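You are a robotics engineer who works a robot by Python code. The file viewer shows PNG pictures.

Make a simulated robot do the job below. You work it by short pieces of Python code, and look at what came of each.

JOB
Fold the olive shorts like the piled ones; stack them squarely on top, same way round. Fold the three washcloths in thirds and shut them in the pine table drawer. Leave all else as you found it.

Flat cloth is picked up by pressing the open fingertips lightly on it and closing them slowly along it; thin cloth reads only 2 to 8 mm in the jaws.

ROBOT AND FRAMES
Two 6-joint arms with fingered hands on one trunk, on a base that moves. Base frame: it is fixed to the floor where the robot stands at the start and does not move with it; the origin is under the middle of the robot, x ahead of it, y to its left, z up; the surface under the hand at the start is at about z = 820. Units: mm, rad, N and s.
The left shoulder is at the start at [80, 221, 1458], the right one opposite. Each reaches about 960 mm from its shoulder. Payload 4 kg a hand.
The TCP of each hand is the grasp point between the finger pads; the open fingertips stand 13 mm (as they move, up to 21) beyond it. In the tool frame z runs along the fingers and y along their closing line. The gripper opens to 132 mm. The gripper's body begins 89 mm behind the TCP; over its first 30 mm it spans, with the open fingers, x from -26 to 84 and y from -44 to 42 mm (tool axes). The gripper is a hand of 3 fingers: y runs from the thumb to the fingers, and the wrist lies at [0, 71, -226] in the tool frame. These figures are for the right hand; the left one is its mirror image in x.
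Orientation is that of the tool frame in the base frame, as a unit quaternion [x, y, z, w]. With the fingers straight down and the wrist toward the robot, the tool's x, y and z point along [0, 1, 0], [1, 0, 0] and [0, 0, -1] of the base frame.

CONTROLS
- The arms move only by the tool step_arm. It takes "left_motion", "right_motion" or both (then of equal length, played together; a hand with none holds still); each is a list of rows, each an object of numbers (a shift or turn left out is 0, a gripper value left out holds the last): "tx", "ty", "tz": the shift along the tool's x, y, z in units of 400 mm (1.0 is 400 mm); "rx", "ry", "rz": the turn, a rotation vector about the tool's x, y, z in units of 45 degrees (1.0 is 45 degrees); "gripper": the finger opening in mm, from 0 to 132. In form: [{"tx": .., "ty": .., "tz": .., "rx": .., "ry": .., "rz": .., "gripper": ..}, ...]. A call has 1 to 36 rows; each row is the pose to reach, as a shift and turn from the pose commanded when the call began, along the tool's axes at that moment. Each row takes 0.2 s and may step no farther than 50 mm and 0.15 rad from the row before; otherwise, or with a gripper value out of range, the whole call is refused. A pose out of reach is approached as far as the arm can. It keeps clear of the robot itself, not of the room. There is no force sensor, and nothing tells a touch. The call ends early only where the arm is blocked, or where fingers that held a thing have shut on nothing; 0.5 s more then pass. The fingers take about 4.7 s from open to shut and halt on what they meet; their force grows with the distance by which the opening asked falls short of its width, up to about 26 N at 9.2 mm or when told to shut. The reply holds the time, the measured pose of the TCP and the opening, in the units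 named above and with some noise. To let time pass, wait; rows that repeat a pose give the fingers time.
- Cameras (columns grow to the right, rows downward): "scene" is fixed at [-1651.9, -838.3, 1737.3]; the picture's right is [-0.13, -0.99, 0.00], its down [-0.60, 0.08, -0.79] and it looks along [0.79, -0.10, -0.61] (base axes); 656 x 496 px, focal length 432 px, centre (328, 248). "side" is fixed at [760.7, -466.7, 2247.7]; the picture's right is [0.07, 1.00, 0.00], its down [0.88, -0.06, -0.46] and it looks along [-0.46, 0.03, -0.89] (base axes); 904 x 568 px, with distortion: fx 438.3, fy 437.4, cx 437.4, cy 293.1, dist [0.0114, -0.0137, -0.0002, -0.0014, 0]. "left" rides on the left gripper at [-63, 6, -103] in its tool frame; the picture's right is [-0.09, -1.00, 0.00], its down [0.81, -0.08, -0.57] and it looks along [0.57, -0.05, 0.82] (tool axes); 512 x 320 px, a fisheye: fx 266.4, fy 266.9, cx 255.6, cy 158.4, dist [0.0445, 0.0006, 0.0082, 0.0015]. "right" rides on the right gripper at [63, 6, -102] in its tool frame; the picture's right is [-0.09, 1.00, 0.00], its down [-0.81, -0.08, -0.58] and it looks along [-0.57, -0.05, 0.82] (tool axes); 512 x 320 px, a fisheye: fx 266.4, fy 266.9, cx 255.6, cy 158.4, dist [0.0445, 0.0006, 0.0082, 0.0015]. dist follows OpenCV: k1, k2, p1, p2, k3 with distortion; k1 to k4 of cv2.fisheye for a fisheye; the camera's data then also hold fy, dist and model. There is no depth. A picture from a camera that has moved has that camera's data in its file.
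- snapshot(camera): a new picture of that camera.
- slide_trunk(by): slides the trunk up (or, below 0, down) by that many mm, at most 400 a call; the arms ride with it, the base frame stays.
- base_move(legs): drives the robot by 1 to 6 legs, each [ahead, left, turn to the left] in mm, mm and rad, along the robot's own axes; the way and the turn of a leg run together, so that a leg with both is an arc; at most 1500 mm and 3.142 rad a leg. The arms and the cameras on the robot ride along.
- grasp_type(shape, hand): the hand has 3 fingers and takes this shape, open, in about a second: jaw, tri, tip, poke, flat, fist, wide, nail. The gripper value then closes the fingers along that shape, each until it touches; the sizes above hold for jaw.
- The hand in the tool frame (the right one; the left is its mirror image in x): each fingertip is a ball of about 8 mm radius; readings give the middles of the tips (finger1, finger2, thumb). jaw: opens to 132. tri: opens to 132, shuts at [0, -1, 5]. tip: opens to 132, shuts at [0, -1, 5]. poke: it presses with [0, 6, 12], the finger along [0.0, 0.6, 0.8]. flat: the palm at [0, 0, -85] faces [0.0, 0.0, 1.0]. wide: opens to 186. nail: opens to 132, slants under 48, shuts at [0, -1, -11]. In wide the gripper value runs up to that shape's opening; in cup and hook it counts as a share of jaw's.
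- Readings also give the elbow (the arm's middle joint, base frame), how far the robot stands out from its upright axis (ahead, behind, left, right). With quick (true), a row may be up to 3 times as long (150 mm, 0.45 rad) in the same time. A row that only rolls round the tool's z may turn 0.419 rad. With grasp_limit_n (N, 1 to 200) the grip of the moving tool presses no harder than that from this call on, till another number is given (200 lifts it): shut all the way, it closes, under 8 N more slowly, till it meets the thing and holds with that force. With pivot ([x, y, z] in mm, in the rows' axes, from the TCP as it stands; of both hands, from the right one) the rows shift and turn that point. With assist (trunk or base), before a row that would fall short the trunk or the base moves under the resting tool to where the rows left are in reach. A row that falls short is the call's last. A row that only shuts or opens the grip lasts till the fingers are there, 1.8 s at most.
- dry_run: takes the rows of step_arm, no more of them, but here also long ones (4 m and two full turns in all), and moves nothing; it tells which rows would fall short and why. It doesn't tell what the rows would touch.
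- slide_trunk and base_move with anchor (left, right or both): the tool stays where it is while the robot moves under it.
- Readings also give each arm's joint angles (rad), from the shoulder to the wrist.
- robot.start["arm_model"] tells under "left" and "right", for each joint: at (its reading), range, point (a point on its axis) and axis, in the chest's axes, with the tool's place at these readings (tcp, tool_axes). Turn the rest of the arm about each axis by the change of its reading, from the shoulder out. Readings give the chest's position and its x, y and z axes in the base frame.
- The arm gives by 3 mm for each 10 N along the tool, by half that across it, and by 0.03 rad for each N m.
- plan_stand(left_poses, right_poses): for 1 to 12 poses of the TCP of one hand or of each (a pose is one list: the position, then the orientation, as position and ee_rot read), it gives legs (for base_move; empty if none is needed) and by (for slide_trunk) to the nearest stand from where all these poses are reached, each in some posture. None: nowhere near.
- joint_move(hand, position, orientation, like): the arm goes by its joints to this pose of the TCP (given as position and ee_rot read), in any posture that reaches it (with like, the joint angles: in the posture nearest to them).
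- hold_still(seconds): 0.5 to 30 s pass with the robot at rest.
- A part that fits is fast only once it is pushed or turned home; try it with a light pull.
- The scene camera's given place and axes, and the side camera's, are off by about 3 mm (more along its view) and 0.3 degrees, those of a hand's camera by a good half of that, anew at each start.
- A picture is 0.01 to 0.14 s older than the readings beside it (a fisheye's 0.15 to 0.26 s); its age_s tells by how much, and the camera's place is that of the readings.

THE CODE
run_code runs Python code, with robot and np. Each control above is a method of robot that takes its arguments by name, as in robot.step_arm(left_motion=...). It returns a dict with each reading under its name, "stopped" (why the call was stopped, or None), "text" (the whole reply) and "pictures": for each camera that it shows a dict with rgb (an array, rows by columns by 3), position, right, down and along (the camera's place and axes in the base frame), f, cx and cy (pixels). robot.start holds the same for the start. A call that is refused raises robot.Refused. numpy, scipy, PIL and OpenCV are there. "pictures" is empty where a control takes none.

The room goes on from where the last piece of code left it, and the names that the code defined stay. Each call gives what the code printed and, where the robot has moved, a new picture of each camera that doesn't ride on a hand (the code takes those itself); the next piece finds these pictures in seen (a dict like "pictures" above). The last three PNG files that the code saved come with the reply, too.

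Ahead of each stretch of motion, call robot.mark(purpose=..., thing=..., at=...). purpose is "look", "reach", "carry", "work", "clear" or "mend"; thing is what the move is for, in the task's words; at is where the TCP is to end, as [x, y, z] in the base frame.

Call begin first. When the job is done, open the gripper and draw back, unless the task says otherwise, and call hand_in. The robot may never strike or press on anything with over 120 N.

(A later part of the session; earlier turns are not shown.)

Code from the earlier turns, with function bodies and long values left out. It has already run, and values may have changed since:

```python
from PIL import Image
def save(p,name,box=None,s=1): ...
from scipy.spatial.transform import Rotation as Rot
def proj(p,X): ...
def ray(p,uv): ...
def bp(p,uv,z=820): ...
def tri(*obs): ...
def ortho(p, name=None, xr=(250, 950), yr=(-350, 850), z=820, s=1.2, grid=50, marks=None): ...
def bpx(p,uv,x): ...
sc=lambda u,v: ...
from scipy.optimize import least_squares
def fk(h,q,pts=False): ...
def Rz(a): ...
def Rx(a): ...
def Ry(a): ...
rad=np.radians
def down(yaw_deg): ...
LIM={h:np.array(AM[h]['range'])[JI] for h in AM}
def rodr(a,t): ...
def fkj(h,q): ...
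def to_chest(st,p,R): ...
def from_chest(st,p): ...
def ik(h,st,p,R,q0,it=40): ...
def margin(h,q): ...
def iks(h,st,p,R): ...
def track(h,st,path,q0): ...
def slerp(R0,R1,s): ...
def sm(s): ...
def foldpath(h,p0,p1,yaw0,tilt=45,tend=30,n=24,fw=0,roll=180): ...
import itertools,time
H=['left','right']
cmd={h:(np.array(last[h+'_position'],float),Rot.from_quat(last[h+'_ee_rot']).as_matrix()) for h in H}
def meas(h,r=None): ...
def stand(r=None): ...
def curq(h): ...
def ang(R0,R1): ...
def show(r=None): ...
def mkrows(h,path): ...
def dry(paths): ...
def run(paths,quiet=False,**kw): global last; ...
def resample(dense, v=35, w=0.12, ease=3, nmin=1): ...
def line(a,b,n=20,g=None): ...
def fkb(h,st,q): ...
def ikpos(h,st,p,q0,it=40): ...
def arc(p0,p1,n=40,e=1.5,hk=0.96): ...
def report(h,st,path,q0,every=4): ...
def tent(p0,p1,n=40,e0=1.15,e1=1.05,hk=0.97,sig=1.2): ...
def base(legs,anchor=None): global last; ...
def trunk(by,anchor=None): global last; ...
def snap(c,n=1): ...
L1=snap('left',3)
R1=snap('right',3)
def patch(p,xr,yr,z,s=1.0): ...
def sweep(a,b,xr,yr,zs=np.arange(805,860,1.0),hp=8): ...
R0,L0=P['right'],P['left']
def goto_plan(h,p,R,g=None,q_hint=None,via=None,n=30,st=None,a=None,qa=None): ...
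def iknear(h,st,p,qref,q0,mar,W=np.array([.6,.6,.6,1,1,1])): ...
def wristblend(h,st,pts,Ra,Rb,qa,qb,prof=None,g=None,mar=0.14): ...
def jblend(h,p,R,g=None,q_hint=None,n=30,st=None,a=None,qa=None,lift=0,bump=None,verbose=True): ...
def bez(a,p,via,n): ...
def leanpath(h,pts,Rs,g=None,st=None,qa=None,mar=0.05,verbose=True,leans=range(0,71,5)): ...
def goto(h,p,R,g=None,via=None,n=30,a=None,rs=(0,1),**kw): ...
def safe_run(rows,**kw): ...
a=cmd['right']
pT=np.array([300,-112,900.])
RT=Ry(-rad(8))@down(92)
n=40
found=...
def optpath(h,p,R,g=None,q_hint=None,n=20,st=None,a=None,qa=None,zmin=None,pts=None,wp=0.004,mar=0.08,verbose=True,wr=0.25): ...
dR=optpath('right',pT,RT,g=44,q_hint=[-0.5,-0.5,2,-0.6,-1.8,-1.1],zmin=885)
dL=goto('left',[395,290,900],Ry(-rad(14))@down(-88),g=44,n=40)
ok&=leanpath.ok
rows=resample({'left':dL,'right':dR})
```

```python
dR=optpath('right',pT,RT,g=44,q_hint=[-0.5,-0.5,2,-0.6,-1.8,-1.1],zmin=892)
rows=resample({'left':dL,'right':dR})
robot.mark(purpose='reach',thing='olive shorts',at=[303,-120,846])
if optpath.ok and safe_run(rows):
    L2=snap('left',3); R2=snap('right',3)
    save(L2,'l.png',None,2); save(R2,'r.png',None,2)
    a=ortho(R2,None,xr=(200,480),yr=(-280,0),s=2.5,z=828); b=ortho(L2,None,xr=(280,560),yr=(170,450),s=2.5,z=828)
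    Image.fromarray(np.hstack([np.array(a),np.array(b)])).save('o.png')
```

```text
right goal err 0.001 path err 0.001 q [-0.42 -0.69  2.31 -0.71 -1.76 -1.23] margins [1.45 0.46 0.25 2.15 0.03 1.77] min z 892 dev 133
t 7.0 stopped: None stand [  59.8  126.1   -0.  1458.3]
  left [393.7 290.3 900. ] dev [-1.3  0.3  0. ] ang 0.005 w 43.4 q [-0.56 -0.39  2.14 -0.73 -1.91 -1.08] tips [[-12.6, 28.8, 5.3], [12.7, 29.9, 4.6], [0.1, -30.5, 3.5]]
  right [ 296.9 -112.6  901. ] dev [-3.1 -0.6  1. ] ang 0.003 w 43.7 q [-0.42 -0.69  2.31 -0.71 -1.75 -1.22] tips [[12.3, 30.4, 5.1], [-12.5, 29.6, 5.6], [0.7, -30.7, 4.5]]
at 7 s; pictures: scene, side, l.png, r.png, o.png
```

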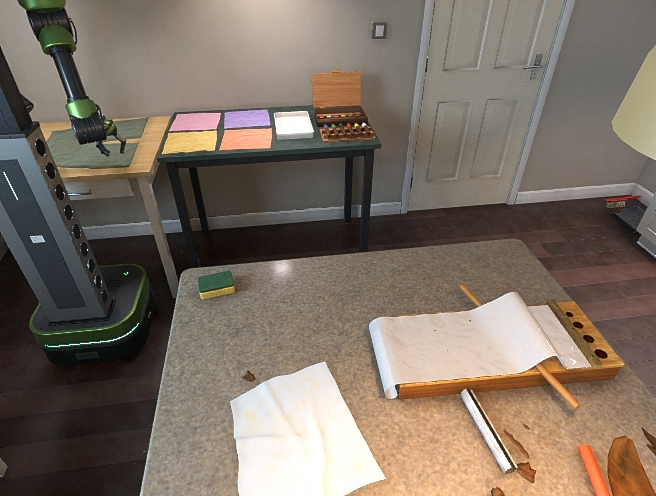

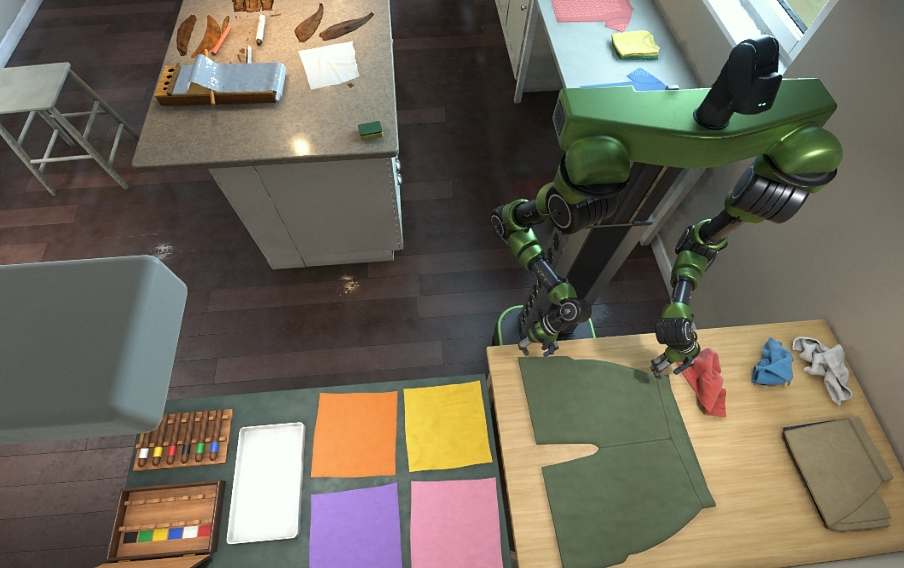

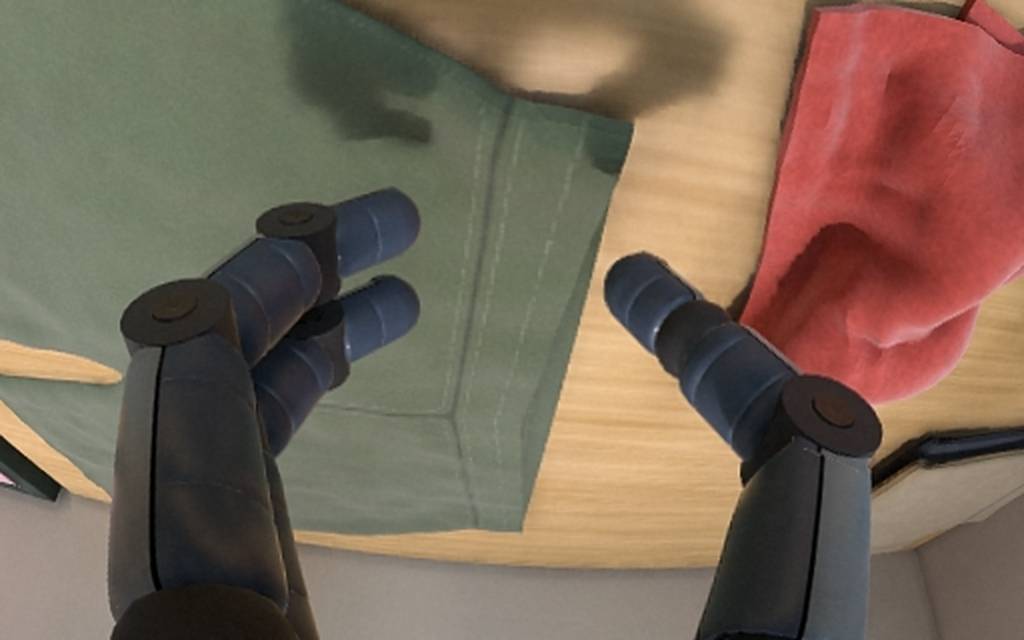

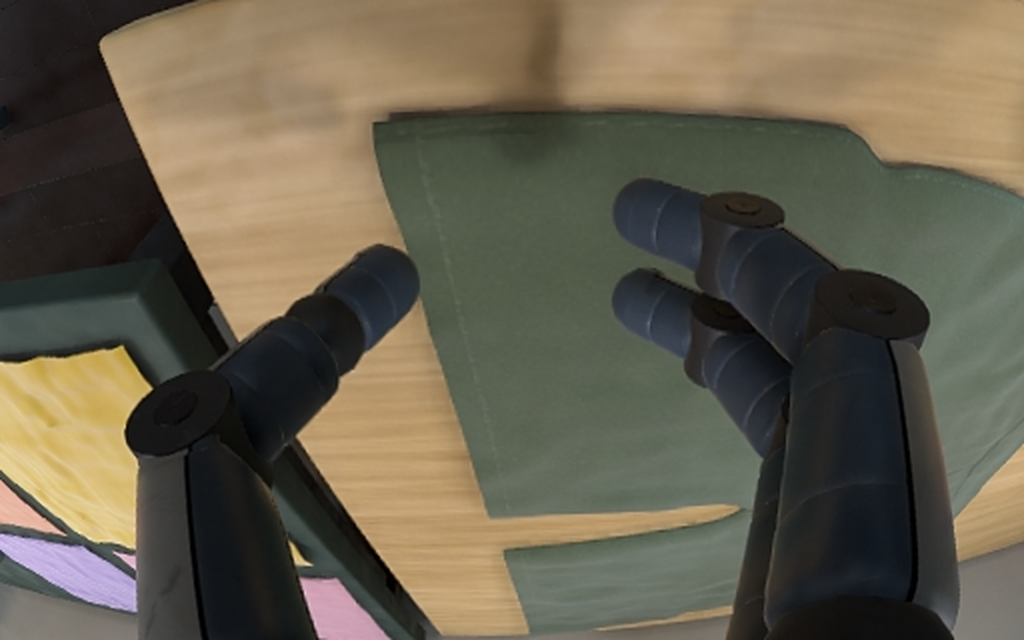

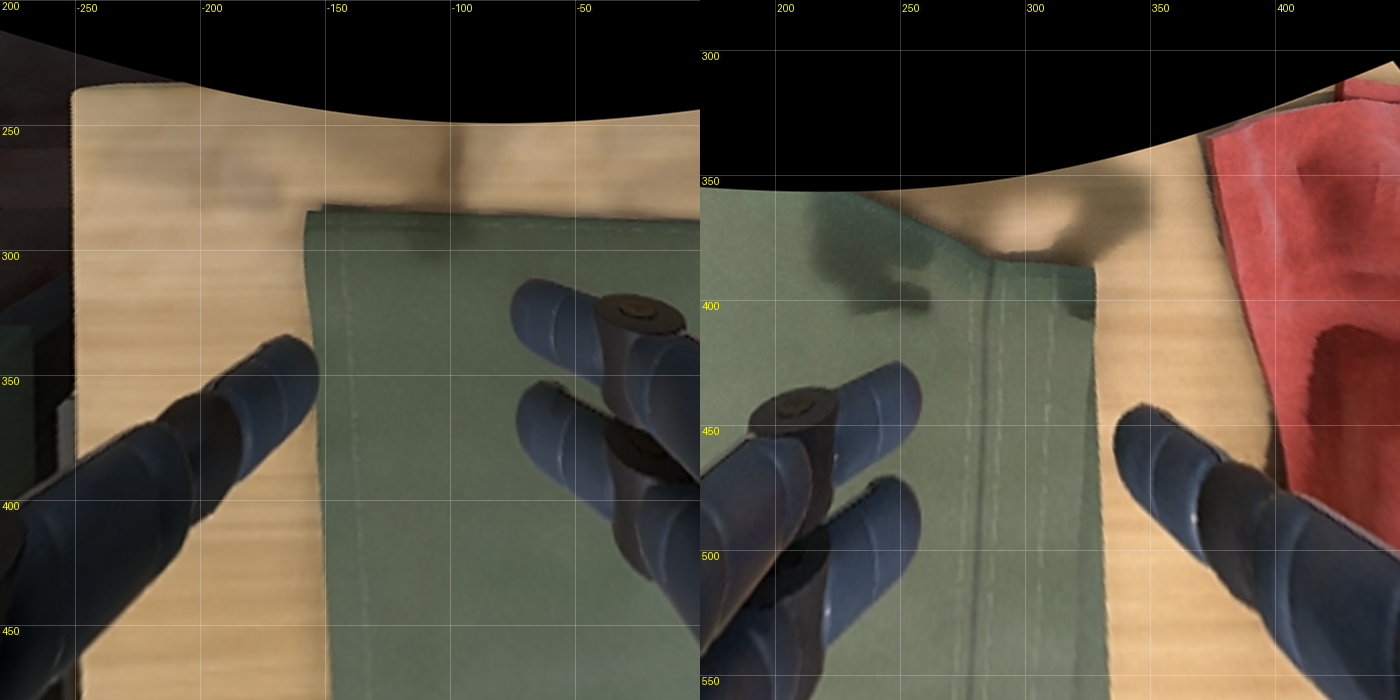

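```python
h2=lambda u,v:(u/2-.25,v/2-.25)
print('tbl corner',tri((R2,h2(100,38)),(R0,h2(51,450))))
print('hem out',tri((R2,h2(373,123)),(R0,h2(17,370))))
print('hem in near',tri((R2,h2(489,517)),(R0,h2(374,314)),(R1,(418/2.5-.3,595/2.5-.3))))
print('hem in far',tri((R2,h2(504,549)),(R0,h2(509,296))))
print('hem far out',tri((R2,h2(529,631)),(R0,h2(1008,252))))
print('waist far',tri((L2,h2(522,531)),(L0,h2(496,385)),(L1,(826/2.5-.3,232/2.5-.3))))
print('waist centre seam',tri((L2,h2(455,413)),(L0,h2(928,413))))
print('table',sweep(R2,R0,(380,520),(-240,-170)),sweep(R2,R1,(480,620),(-235,-170)))
S2=snap('side',4); ortho(S2,'o.png',xr=(200,1000),yr=(-300,1000),s=1.15,z=826)
```

```text
tbl corner (array([ 235.92, -255.68,  819.35]), [1.169173449630892, 1.1691734496308128])
hem out (array([ 285.35, -158.85,  827.07]), [1.4046190330642128, 1.404619033064194])
hem in near (array([ 572.34, -142.75,  824.75]), [1.7815449249356916, 1.7563791717931125, 0.9012246927693923])
hem in far (array([ 640.91, -138.24,  822.74]), [0.23268701244559867, 0.23268701244557358])
hem far out (array([ 938.17, -128.85,  822.13]), [1.9008816156486876, 1.9008816156487522])
waist far (array([777.58, 346.03, 832.39]), [2.0782739928019183, 2.451725693942249, 1.2141664380293704])
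waist centre seam (array([583.56, 277.07, 825.03]), [0.5726209933062779, 0.572620993306115])
table (821.0, 0.03) (813.0, 0.29)
at 7 s; pictures: o.png
```

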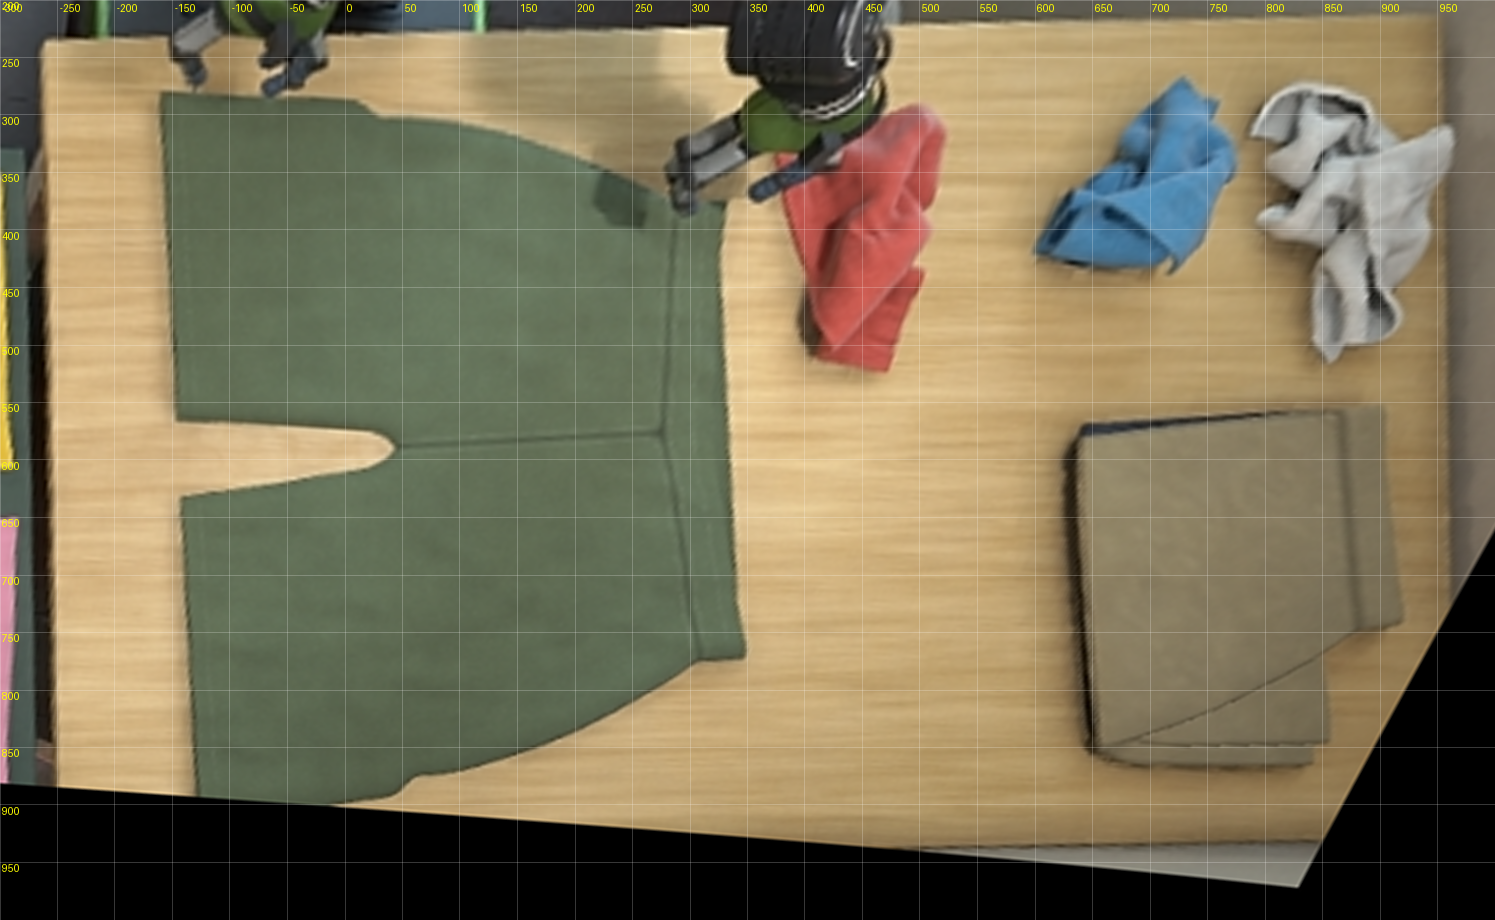

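```python
def avg(n=5):
    rs=[robot.snapshot(camera='left') for i in range(n)]
    out={}
    for h in H:
        out[h]=(np.mean([r[h+'_position'] for r in rs],0),Rot.from_quat([r[h+'_ee_rot'] for r in rs]).mean().as_matrix(),np.mean([r[h+'_fingertips'] for r in rs],0),np.mean([r[h+'_width'] for r in rs]))
    return out
def sync(hs=H):
    A=avg()
    for h in hs: cmd[h]=(A[h][0],A[h][1])
def devs():
    A=avg()
    for h in H: print(h,'pos',A[h][0],'dev',A[h][0]-cmd[h][0],'rot',Rot.from_matrix(A[h][1]@cmd[h][1].T).as_rotvec().round(3)*1000,'w %.1f'%A[h][3],'tips',A[h][2].round(1).tolist())
def both(name='h.png',s=1.6):
    a,b=snap('left',2),snap('right',2)
    save(np.hstack([a['rgb'],b['rgb']]),name,None,s); return a,b
sync()
dR=goto('right',[308,-120,834.5],down(91),via=[306,-119,870]); dL=goto('left',[403,290,834.5],down(-88),via=[402,290,865])
rows=resample({'left':dL,'right':dR},v=18,w=0.06)
if safe_run(rows):
    devs(); L3,R3=both()
```

```text
Traceback (most recent call last):
  File "code19", line 17, in <module>
    sync()
    ~~~~^^
  File "code19", line 9, in sync
    A=avg()
  File "code19", line 6, in avg
    out[h]=(np.mean([r[h+'_position'] for r in rs],0),Rot.from_quat([r[h+'_ee_rot'] for r in rs]).mean().as_matrix(),np.mean([r[h+'_fingertips'] for r in rs],0),np.mean([r[h+'_width'] for r in rs]))
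                     ~^^^^^^^^^^^^^^^
KeyError: 'left_position'
at 7 s; pictures: none, as the robot has not moved
```

```python
r=robot.snapshot(camera='right'); print(r.keys(), r['text'])
for i in range(3):
    p=robot.snapshot(camera='right')['pictures']['right']; print(p['position'],np.array(p['along']).tolist())
r=robot.dry_run(right_motion=[{'tz':0.0}]); print(r.keys(), r['text'])
```

```text
dict_keys(['stopped', 'text', 'taken', 'pictures']) taken
[ 219.9 -108.1  994.2] [0.6842, -0.0361, -0.7284]
[ 219.9 -108.1  994.2] [0.6842, -0.0361, -0.7284]
[ 219.9 -108.1  994.2] [0.6842, -0.0361, -0.7284]
dict_keys(['stopped', 'text', 'every row is in reach', 'right fingertips at the last pose, as now bent (base frame)', 'pictures']) every row is in reach
right fingertips at the last pose, as now bent (base frame): [[285.0, -83.0, 895.0], [308.0, -82.0, 898.0], [298.0, -143.0, 898.0]]
at 7 s; pictures: scene, side
```

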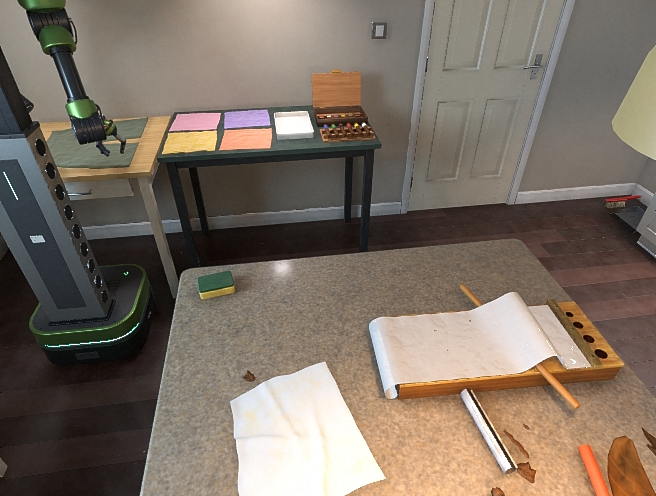

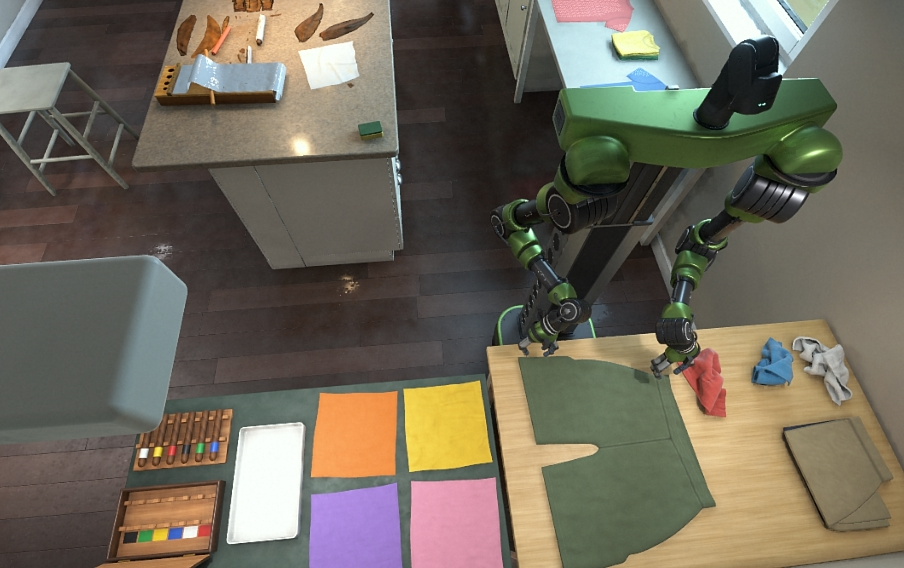

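```python
def sync(hs=H):
    for h in hs: cmd[h]=meas(h)
def both(name='h.png',s=1.6):
    a,b=snap('left',2),snap('right',2)
    save(np.hstack([a['rgb'],b['rgb']]),name,None,s); return a,b
sync()
dR=goto('right',[308,-120,834.5],down(91),via=[306,-119,870]); dL=goto('left',[403,290,834.5],down(-88),via=[402,290,865])
rows=resample({'left':dL,'right':dR},v=18,w=0.06)
if safe_run(rows):
    L3,R3=both()
```

```text
right lean 0 err 0.000 q [-0.28 -0.57  2.08 -0.68 -1.69 -1.33] margins [1.47 0.46 0.27 2.16 0.26 1.67] OK
left lean 0 err 0.000 q [-0.45 -0.24  1.86 -0.64 -1.91 -1.21] margins [1.31 0.77 0.45 2.14 0.09 1.8 ] OK
t 8.9 stopped: None stand [  59.7  126.1   -0.  1458.4]
  left [403.4 289.6 836.2] dev [ 0.4 -0.4  1.7] ang 0.002 w 43.7 q [-0.45 -0.23  1.84 -0.65 -1.91 -1.22] tips [[-12.6, 28.8, 5.3], [12.7, 29.9, 4.6], [0.1, -30.5, 3.5]]
  right [ 308.5 -119.7  836.3] dev [0.5 0.3 1.8] ang 0.009 w 44.0 q [-0.27 -0.56  2.07 -0.67 -1.68 -1.33] tips [[12.3, 30.4, 5.1], [-12.5, 29.6, 5.6], [0.7, -30.7, 4.5]]
at 9 s; pictures: scene, side, h.png
```

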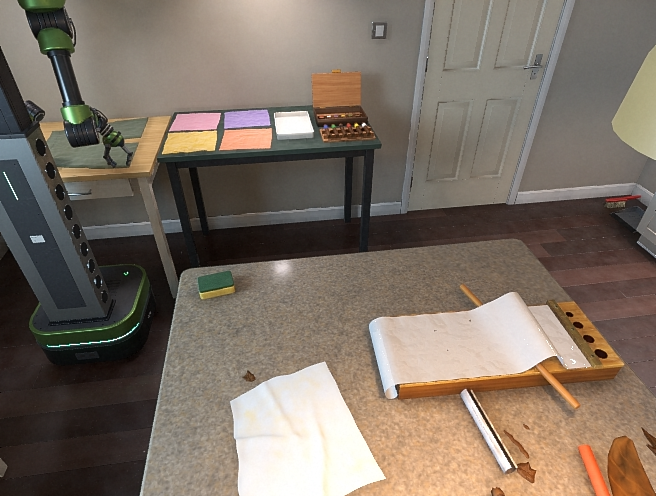

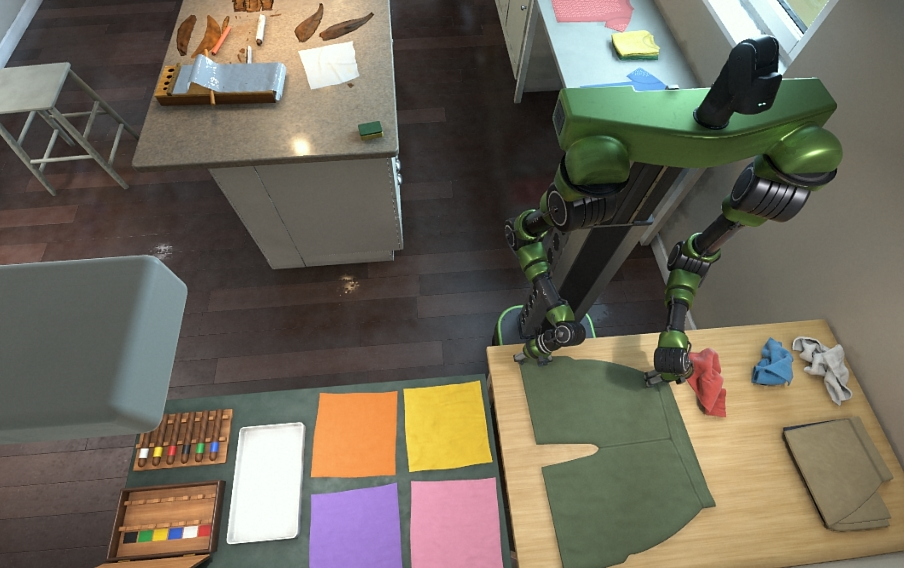

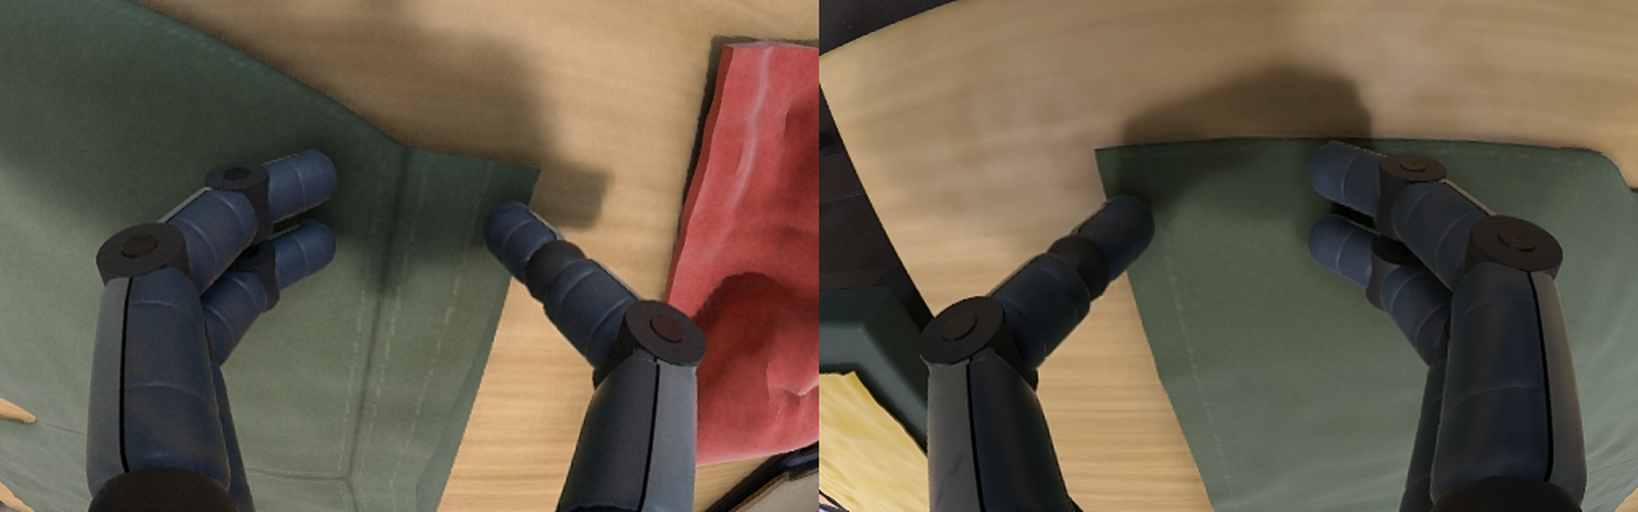

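```python
def pinch_rows(h,w0,shift=0.5,step=4.0,dz=-0.7,hold=3,wend=0):
    # shift: share of the closing that the hand moves toward +y of the tool (0.5 keeps the fingers still, -0.5 the thumb)
    p,R=cmd[h]; ws=list(np.arange(w0-step,wend+0.1,-step))+[wend]; out=[]
    for w in ws:
        out.append((p+R[:,1]*shift*(w0-max(w,5))+np.array([0,0,dz]),R,float(w)))
    return out+[out[-1]]*hold
run({'left':pinch_rows('left',44),'right':pinch_rows('right',44)})
L4,R4=both()
```

```text
t 12.2 stopped: None stand [  59.8  126.1   -0.  1458.3]
  left [404.6 270.3 834.7] dev [ 0.92 -0.21  0.9 ] ang 0.003 w 8.1 q [-0.5  -0.21  1.82 -0.63 -1.94 -1.17] tips [[-11.9, 6.1, 3.3], [12.4, 6.8, 2.9], [-0.9, -5.6, 0.0]]
  right [ 308.2 -100.4  834. ] dev [0.54 0.1  0.2 ] ang 0.006 w 8.4 q [-0.38 -0.54  2.05 -0.66 -1.75 -1.26] tips [[11.7, 6.5, 2.7], [-11.9, 5.6, 2.3], [-0.1, -5.2, -0.6]]
at 12 s; pictures: scene, side, h.png
```

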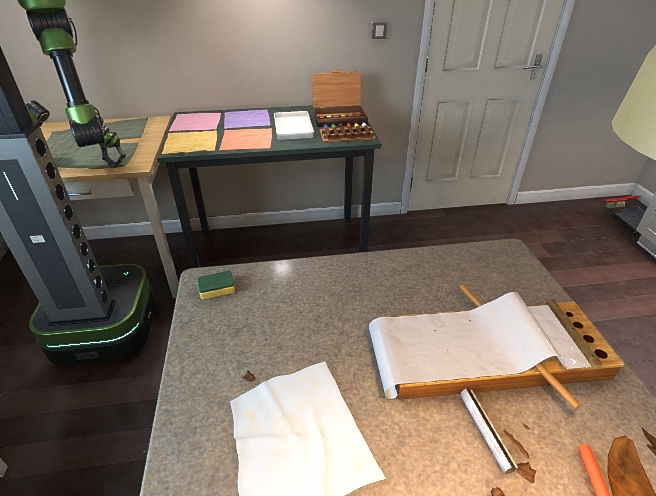

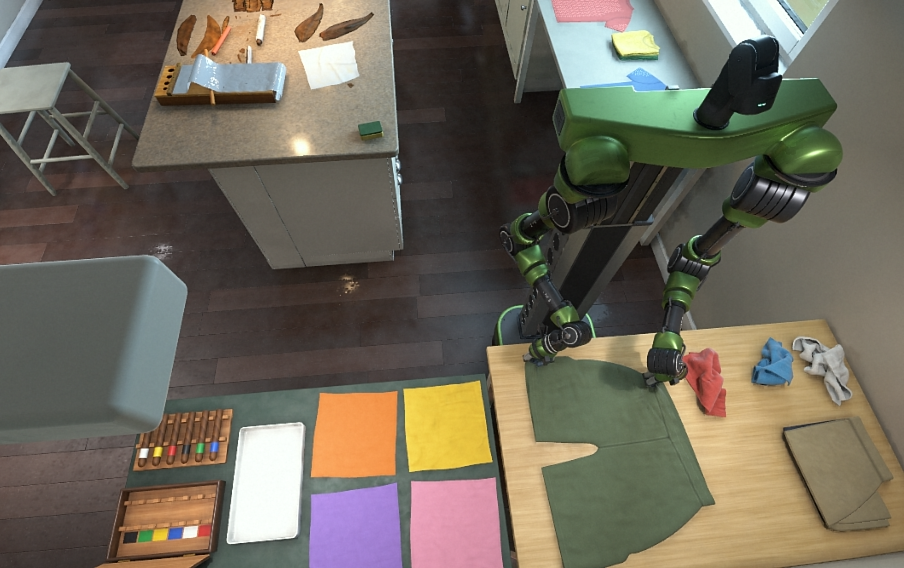

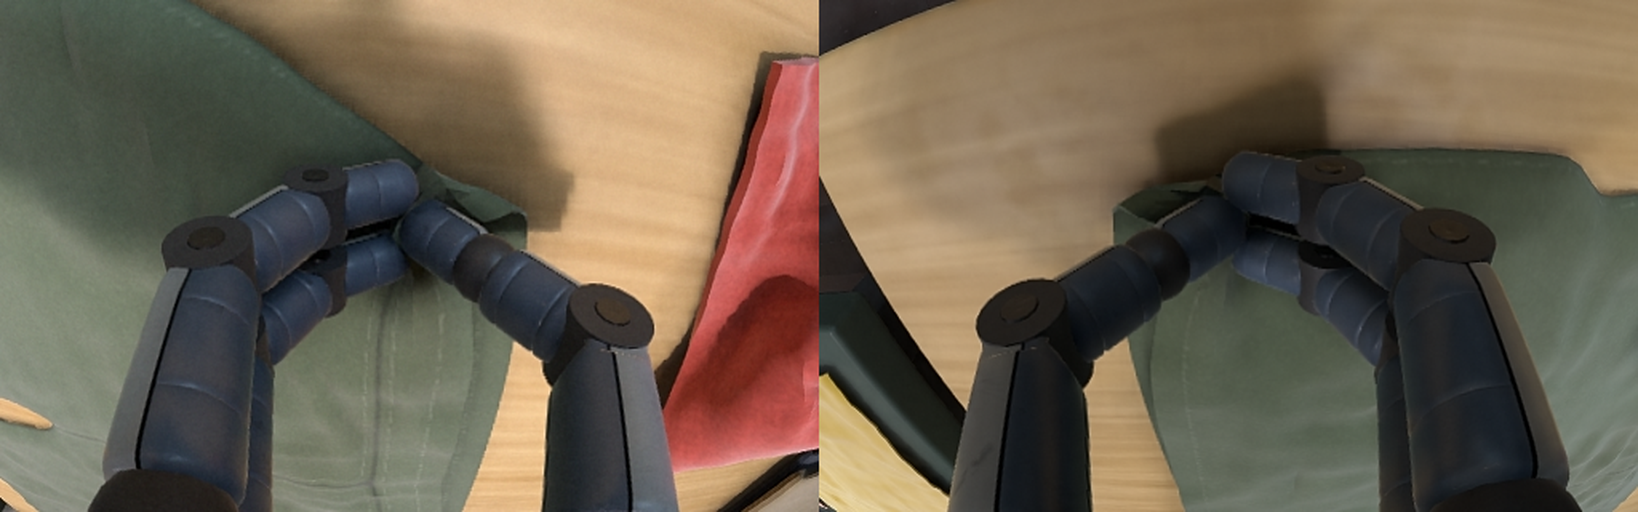

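```python
st1=stand(); st2=(st1[0]+135,st1[1],st1[2],st1[3]); stm=(st1[0]+70,st1[1],0,1440)
plan={}
for h,p1,yaw,sg,f,te in [('right',np.array([896,-70,850.]),90,1,38,18),('left',np.array([761,290,850.]),-90,-1,20,25)]:
    p0,Ra=cmd[h]; Rb=Ry(-rad(f))@Rx(sg*rad(te))@down(-yaw)
    pts=tent(p0,p1,n=20,e0=1.25,e1=1.06,sig=0.7)
    qa,_=ik(h,st1,p0,Ra,curq(h)); qb,eb=ik(h,st2,p1,Rb,[0.2,0.5,0.6,1*sg,-1.5,1.2*sg]); print(h,qb,eb)
    k=14; f_=k/20
    qm,em=iknear(h,st2,pts[k],qa+(qb-qa)*f_,qa+(qb-qa)*f_,0.15); Rm=fkb(h,st2,qm)[1]
    q1,e1=ik(h,st1,pts[k],Rm,qm); print(' mid',pts[k],qm,em,q1,e1)
    A=optpath(h,pts[k],Rm,q_hint=q1,n=k,st=st1,pts=pts[:k+1],wp=0.15,zmin=830)
    B=optpath(h,p1,Rb,q_hint=qb,n=20-k,st=st2,a=(pts[k],Rm),qa=qm,pts=pts[k:],wp=0.15,zmin=830)
    report(h,st1,A,qa,4); report(h,st2,B,qm,4)
    plan[h]=(A,B)
print([round(np.linalg.norm(a[0]-b[0])) for a,b in zip(plan['left'][0]+plan['left'][1],plan['right'][0]+plan['right'][1])])
rowsA=resample({h:plan[h][0] for h in H},v=28,w=0.1); print(len(rowsA['left']))
```

```text
right [ 0.22  0.43  0.85  1.18 -1.33  0.63] 0.00018788610700793695
 mid [ 730.13  -78.6  1017.62] [ 0.27 -0.23  2.11  0.7  -1.54  0.04] 0.06018007658319124 [ 0.18  0.12  1.74  0.67 -1.48  0.09] 9.99371850129513e-06
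right goal err 0.000 path err 0.000 q [ 0.18  0.12  1.74  0.67 -1.48  0.09] margins [1.48 0.6  0.08 2.19 0.09 1.75] min z 834 dev 2
right goal err 0.000 path err 0.000 q [ 0.22  0.43  0.85  1.18 -1.33  0.63] margins [1.58 0.92 0.46 1.68 0.43 2.37] min z 850 dev 2
0 [ 308. -101.  834.] z [ 0.  0. -1.] y [-0.02  1.   -0.  ] q [-0.38 -0.55  2.06 -0.66 -1.76 -1.25] e 0.0 wr [ 303.  -30. 1062.]
4 [355. -98. 911.] z [ 0.24  0.14 -0.96] y [0.33 0.92 0.21] q [-0.17 -0.53  2.3  -0.51 -1.86 -1.1 ] e 0.0 wr [ 322.  -64. 1146.]
8 [407. -95. 974.] z [ 0.46  0.23 -0.86] y [0.5  0.73 0.46] q [-0.01 -0.47  2.43 -0.32 -1.91 -0.94] e 0.0 wr [ 334.  -94. 1203.]
12 [ 461.  -93. 1027.] z [ 0.65  0.28 -0.7 ] y [0.51 0.52 0.68] q [ 0.11 -0.39  2.49 -0.11 -1.91 -0.77] e 0.0 wr [ 346. -119. 1237.]
16 [ 524.  -89. 1079.] z [ 0.8   0.31 -0.51] y [0.43 0.3  0.85] q [ 0.18 -0.28  2.47  0.11 -1.86 -0.58] e 0.0 wr [ 369. -137. 1257.]
20 [ 602.  -85. 1114.] z [ 0.89  0.31 -0.32] y [0.33 0.04 0.94] q [ 0.2  -0.13  2.34  0.31 -1.75 -0.37] e 0.0 wr [ 420. -152. 1257.]
24 [ 674.  -82. 1068.] z [ 0.91  0.28 -0.31] y [ 0.39 -0.27  0.88] q [ 0.19 -0.    2.04  0.49 -1.61 -0.14] e 0.0 wr [ 493. -164. 1204.]
28 [ 730.  -79. 1018.] z [ 0.9   0.23 -0.36] y [ 0.43 -0.58  0.69] q [ 0.18  0.12  1.74  0.67 -1.48  0.09] e 0.0 wr [ 553. -172. 1151.]
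max err 0.0 margins [1.48 0.6  0.08 2.19 0.09 1.75]
0 [ 730.  -79. 1018.] z [ 0.9   0.23 -0.36] y [ 0.43 -0.58  0.69] q [ 0.27 -0.23  2.11  0.7  -1.54  0.04] e 0.0 wr [ 553. -172. 1151.]
4 [779. -76. 971.] z [ 0.83  0.29 -0.47] y [ 0.49 -0.79  0.38] q [ 0.29 -0.05  1.8   0.91 -1.58  0.24] e 0.0 wr [ 622. -198. 1106.]
8 [832. -73. 919.] z [ 0.73  0.35 -0.58] y [ 0.44 -0.9   0.02] q [ 0.28  0.15  1.41  1.09 -1.54  0.44] e 0.0 wr [ 695. -216. 1055.]
12 [896. -70. 850.] z [ 0.59  0.31 -0.75] y [ 0.19 -0.95 -0.24] q [ 0.22  0.43  0.85  1.18 -1.33  0.63] e 0.0 wr [ 774. -207. 1005.]
max err 0.0 margins [1.58 0.92 0.46 1.68 0.43 2.37]
left [ 0.24  0.17  1.28  1.16 -1.6   1.05] 1.464479778161741e-05
 mid [660.26 284.51 950.02] [ 0.14 -0.25  2.09  0.66 -1.8   0.38] 0.01157660624650524 [ 0.1   0.1   1.72  0.65 -1.76  0.41] 9.176847781115248e-06
left goal err 0.000 path err 0.000 q [ 0.1   0.1   1.72  0.65 -1.76  0.41] margins [1.36 0.87 0.35 2.21 0.06 1.84] min z 834 dev 2
left goal err 0.000 path err 0.000 q [ 0.24  0.17  1.28  1.16 -1.6   1.05] margins [1.63 0.9  0.47 1.71 0.21 1.96] min z 850 dev 1
0 [404. 271. 834.] z [ 0.  0. -1.] y [ 0.03 -1.    0.  ] q [-0.51 -0.22  1.83 -0.63 -1.95 -1.17] e 0.0 wr [ 403.  200. 1062.]
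4 [433. 272. 881.] z [ 0.22 -0.17 -0.96] y [ 0.28 -0.93  0.23] q [-0.38 -0.27  2.04 -0.48 -1.93 -0.97] e 0.0 wr [ 400.  243. 1117.]
8 [464. 274. 920.] z [ 0.41 -0.26 -0.88] y [ 0.46 -0.77  0.44] q [-0.26 -0.28  2.15 -0.31 -1.92 -0.75] e 0.0 wr [ 401.  277. 1152.]
12 [496. 276. 953.] z [ 0.55 -0.29 -0.78] y [ 0.58 -0.53  0.62] q [-0.15 -0.26  2.2  -0.13 -1.91 -0.53] e 0.0 wr [ 409.  304. 1175.]
16 [534. 278. 986.] z [ 0.67 -0.3  -0.68] y [ 0.64 -0.25  0.73] q [-0.07 -0.21  2.21  0.06 -1.9  -0.3 ] e 0.0 wr [ 425.  327. 1194.]
20 [ 583.  280. 1007.] z [ 0.74 -0.28 -0.61] y [0.64 0.05 0.76] q [ 0.   -0.12  2.15  0.26 -1.86 -0.07] e 0.0 wr [ 458.  346. 1201.]
24 [626. 283. 980.] z [ 0.73 -0.26 -0.64] y [0.69 0.35 0.64] q [ 0.05 -0.01  1.95  0.45 -1.81  0.17] e 0.0 wr [ 507.  365. 1173.]
28 [660. 285. 950.] z [ 0.66 -0.26 -0.7 ] y [0.68 0.61 0.41] q [ 0.1   0.1   1.72  0.65 -1.76  0.41] e 0.0 wr [ 555.  386. 1141.]
max err 0.0 margins [1.36 0.87 0.35 2.21 0.06 1.84]
0 [660. 285. 950.] z [ 0.66 -0.26 -0.71] y [0.68 0.61 0.41] q [ 0.14 -0.25  2.09  0.66 -1.8   0.38] e 0.0 wr [ 555.  386. 1141.]
4 [690. 286. 922.] z [ 0.57 -0.3  -0.77] y [0.6  0.79 0.14] q [ 0.19 -0.13  1.89  0.85 -1.78  0.61] e 0.0 wr [ 600.  409. 1108.]
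8 [722. 288. 891.] z [ 0.45 -0.36 -0.82] y [ 0.43  0.89 -0.16] q [ 0.23 -0.    1.63  1.02 -1.73  0.84] e 0.0 wr [ 647.  432. 1067.]
12 [761. 290. 850.] z [ 0.31 -0.42 -0.85] y [ 0.14  0.91 -0.4 ] q [ 0.24  0.17  1.28  1.16 -1.6   1.05] e 0.0 wr [ 698.  449. 1017.]
max err 0.0 margins [1.63 0.9  0.47 1.71 0.21 1.96]
[383, 381, 380, 379, 379, 378, 378, 378, 377, 377, 377, 377, 377, 377, 377, 378, 379, 380, 380, 381, 381, 381, 380, 379, 378, 377, 376, 376, 376, 376, 376, 376, 376, 376, 376, 377, 378, 379, 380, 381, 383, 384]
28
at 12 s; pictures: none, as the robot has not moved
```

```python
robot.mark(purpose='work',thing='olive shorts',at=[896,-70,850])
print(dry(rowsA))
run({h:rowsA[h][:11] for h in H})
L5,R5=both(); S=snap('side',2); save(S,'s.png',(470,230,904,568),2.5)
```

```text
every row is in reach
left fingertips at the last pose, as now bent (base frame): [[671.0, 279.0, 957.0], [663.0, 297.0, 943.0], [657.0, 281.0, 947.0]]
right fingertips at the last pose, as now bent (base frame): [[736.0, -72.0, 1028.0], [734.0, -91.0, 1013.0], [728.0, -75.0, 1014.0]]
t 15.0 stopped: None stand [  59.8  126.1   -0.  1458.3]
  left [474.8 274.5 930.5] dev [ 0.72  0.15 -0.5 ] ang 0.004 w 7.8 q [-0.22 -0.27  2.16 -0.26 -1.91 -0.68] tips [[-11.9, 6.1, 3.3], [11.9, 6.4, 2.3], [-0.9, -5.6, 0.0]]
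  right [424.  -94.8 991.9] dev [ 0.18 -0.33  0.13] ang 0.007 w 7.8 q [ 0.03 -0.44  2.45 -0.26 -1.92 -0.88] tips [[11.7, 6.5, 2.7], [-11.3, 5.0, 2.3], [-0.1, -5.2, -0.6]]
at 15 s; pictures: scene, side, h.png, s.png
```

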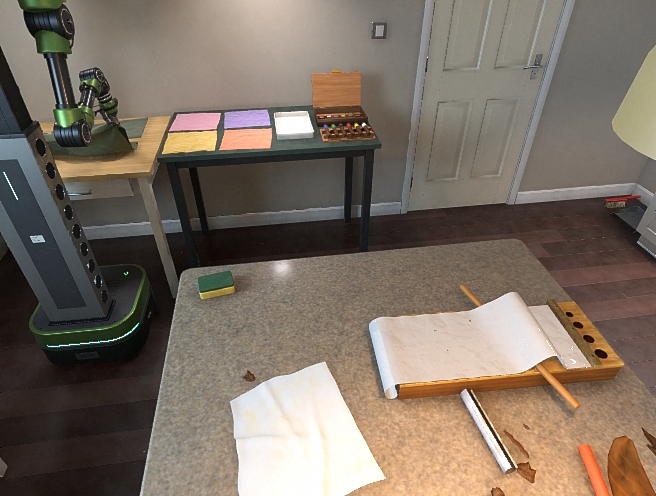

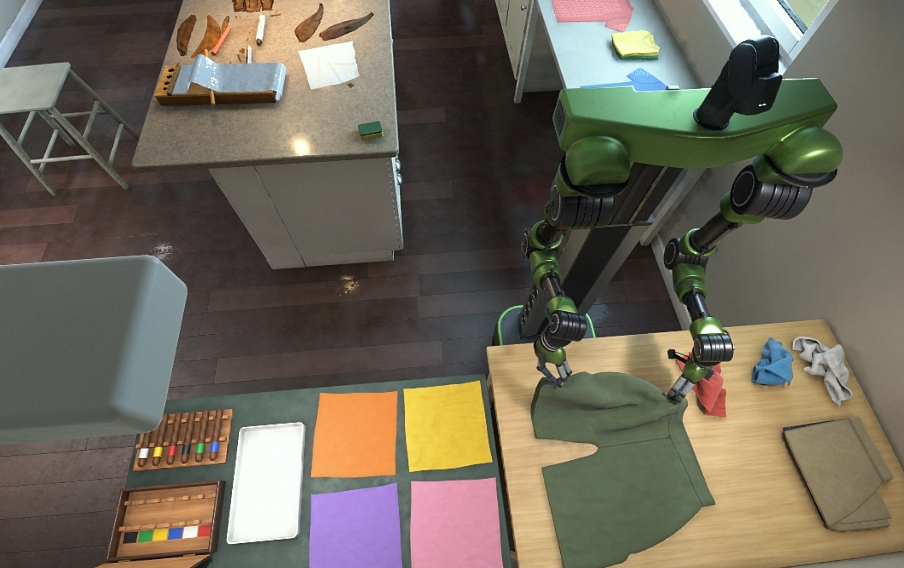

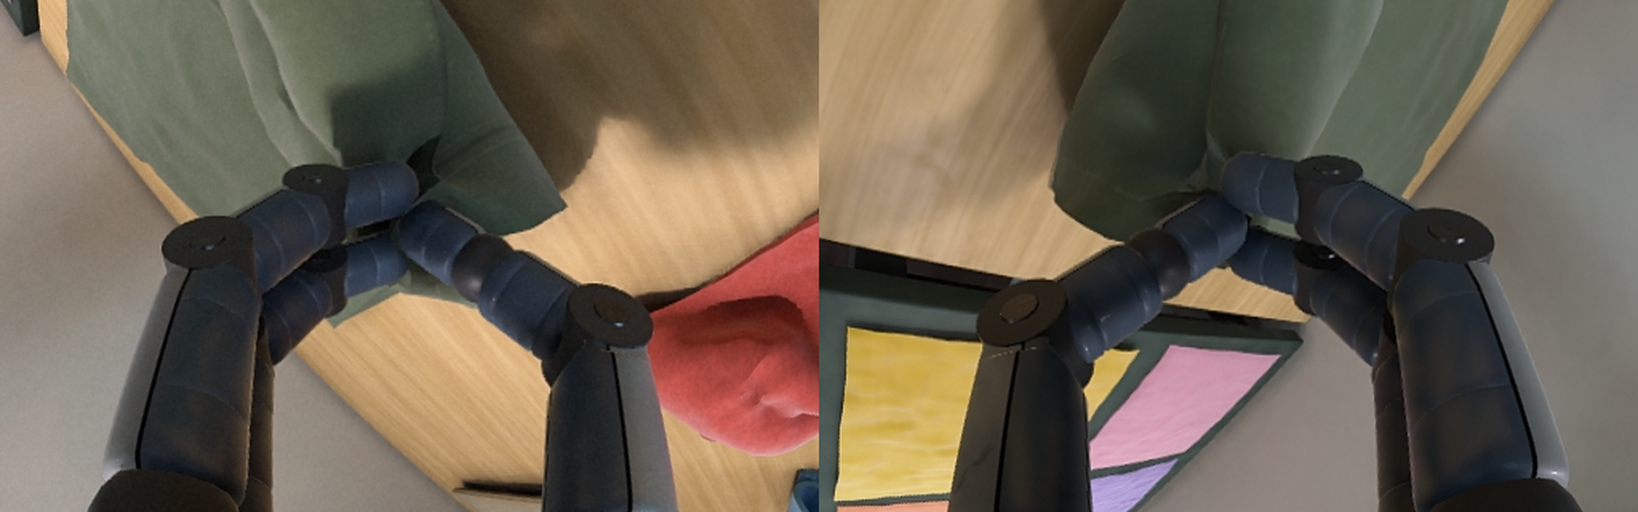

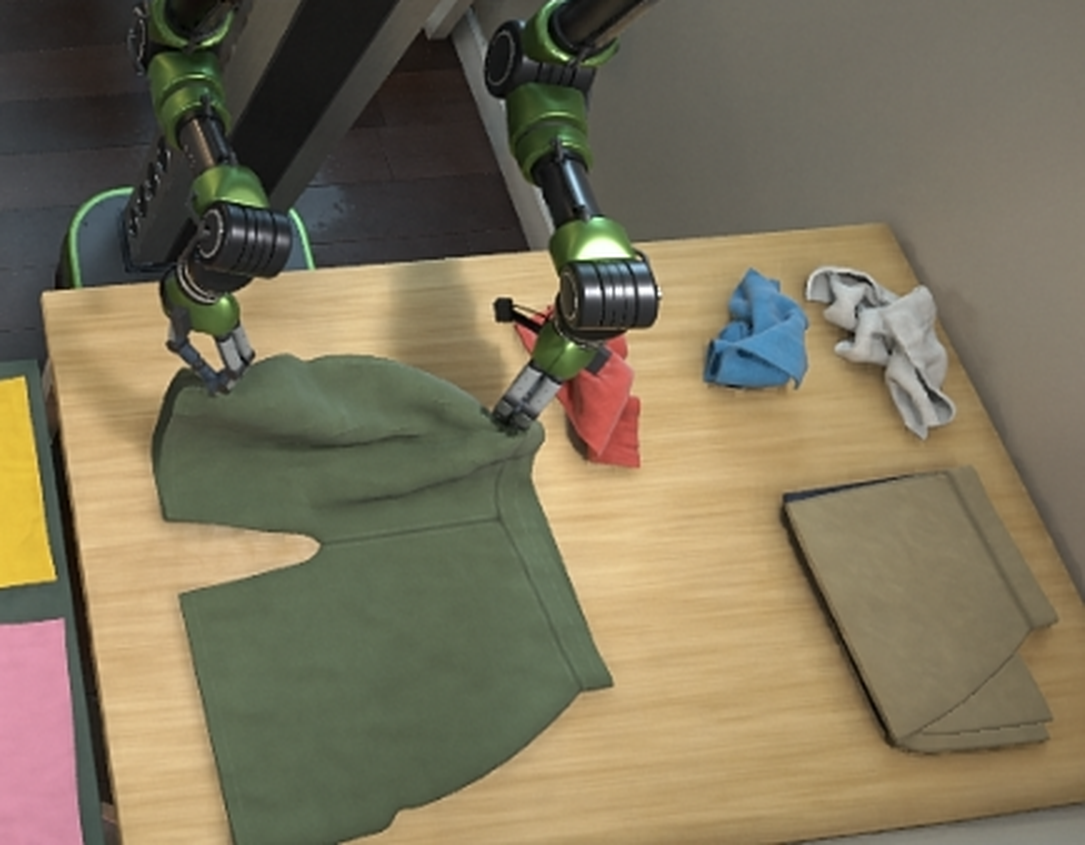

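```python
run({h:rowsA[h][11:] for h in H})
L5,R5=both(); S=snap('side',2); save(S,'s.png',(470,230,904,568),2.5); C=snap('scene',3); save(C,'c.png',(20,40,180,200),6)
```

```text
t 20.0 stopped: None stand [  59.8  126.1   -0.  1458.3]
  left [661.  285.2 949.8] dev [ 0.74  0.69 -0.22] ang 0.004 w 7.3 q [ 0.1   0.11  1.72  0.65 -1.76  0.41] tips [[-11.9, 6.1, 3.3], [12.7, 5.1, 2.1], [0.3, -5.7, 0.4]]
  right [ 730.4  -77.8 1017.7] dev [0.27 0.8  0.08] ang 0.005 w 7.3 q [ 0.18  0.12  1.74  0.67 -1.48  0.09] tips [[11.7, 5.6, 2.0], [-11.3, 5.0, 2.3], [-0.1, -5.2, -0.6]]
at 20 s; pictures: scene, side, h.png, s.png, c.png
```

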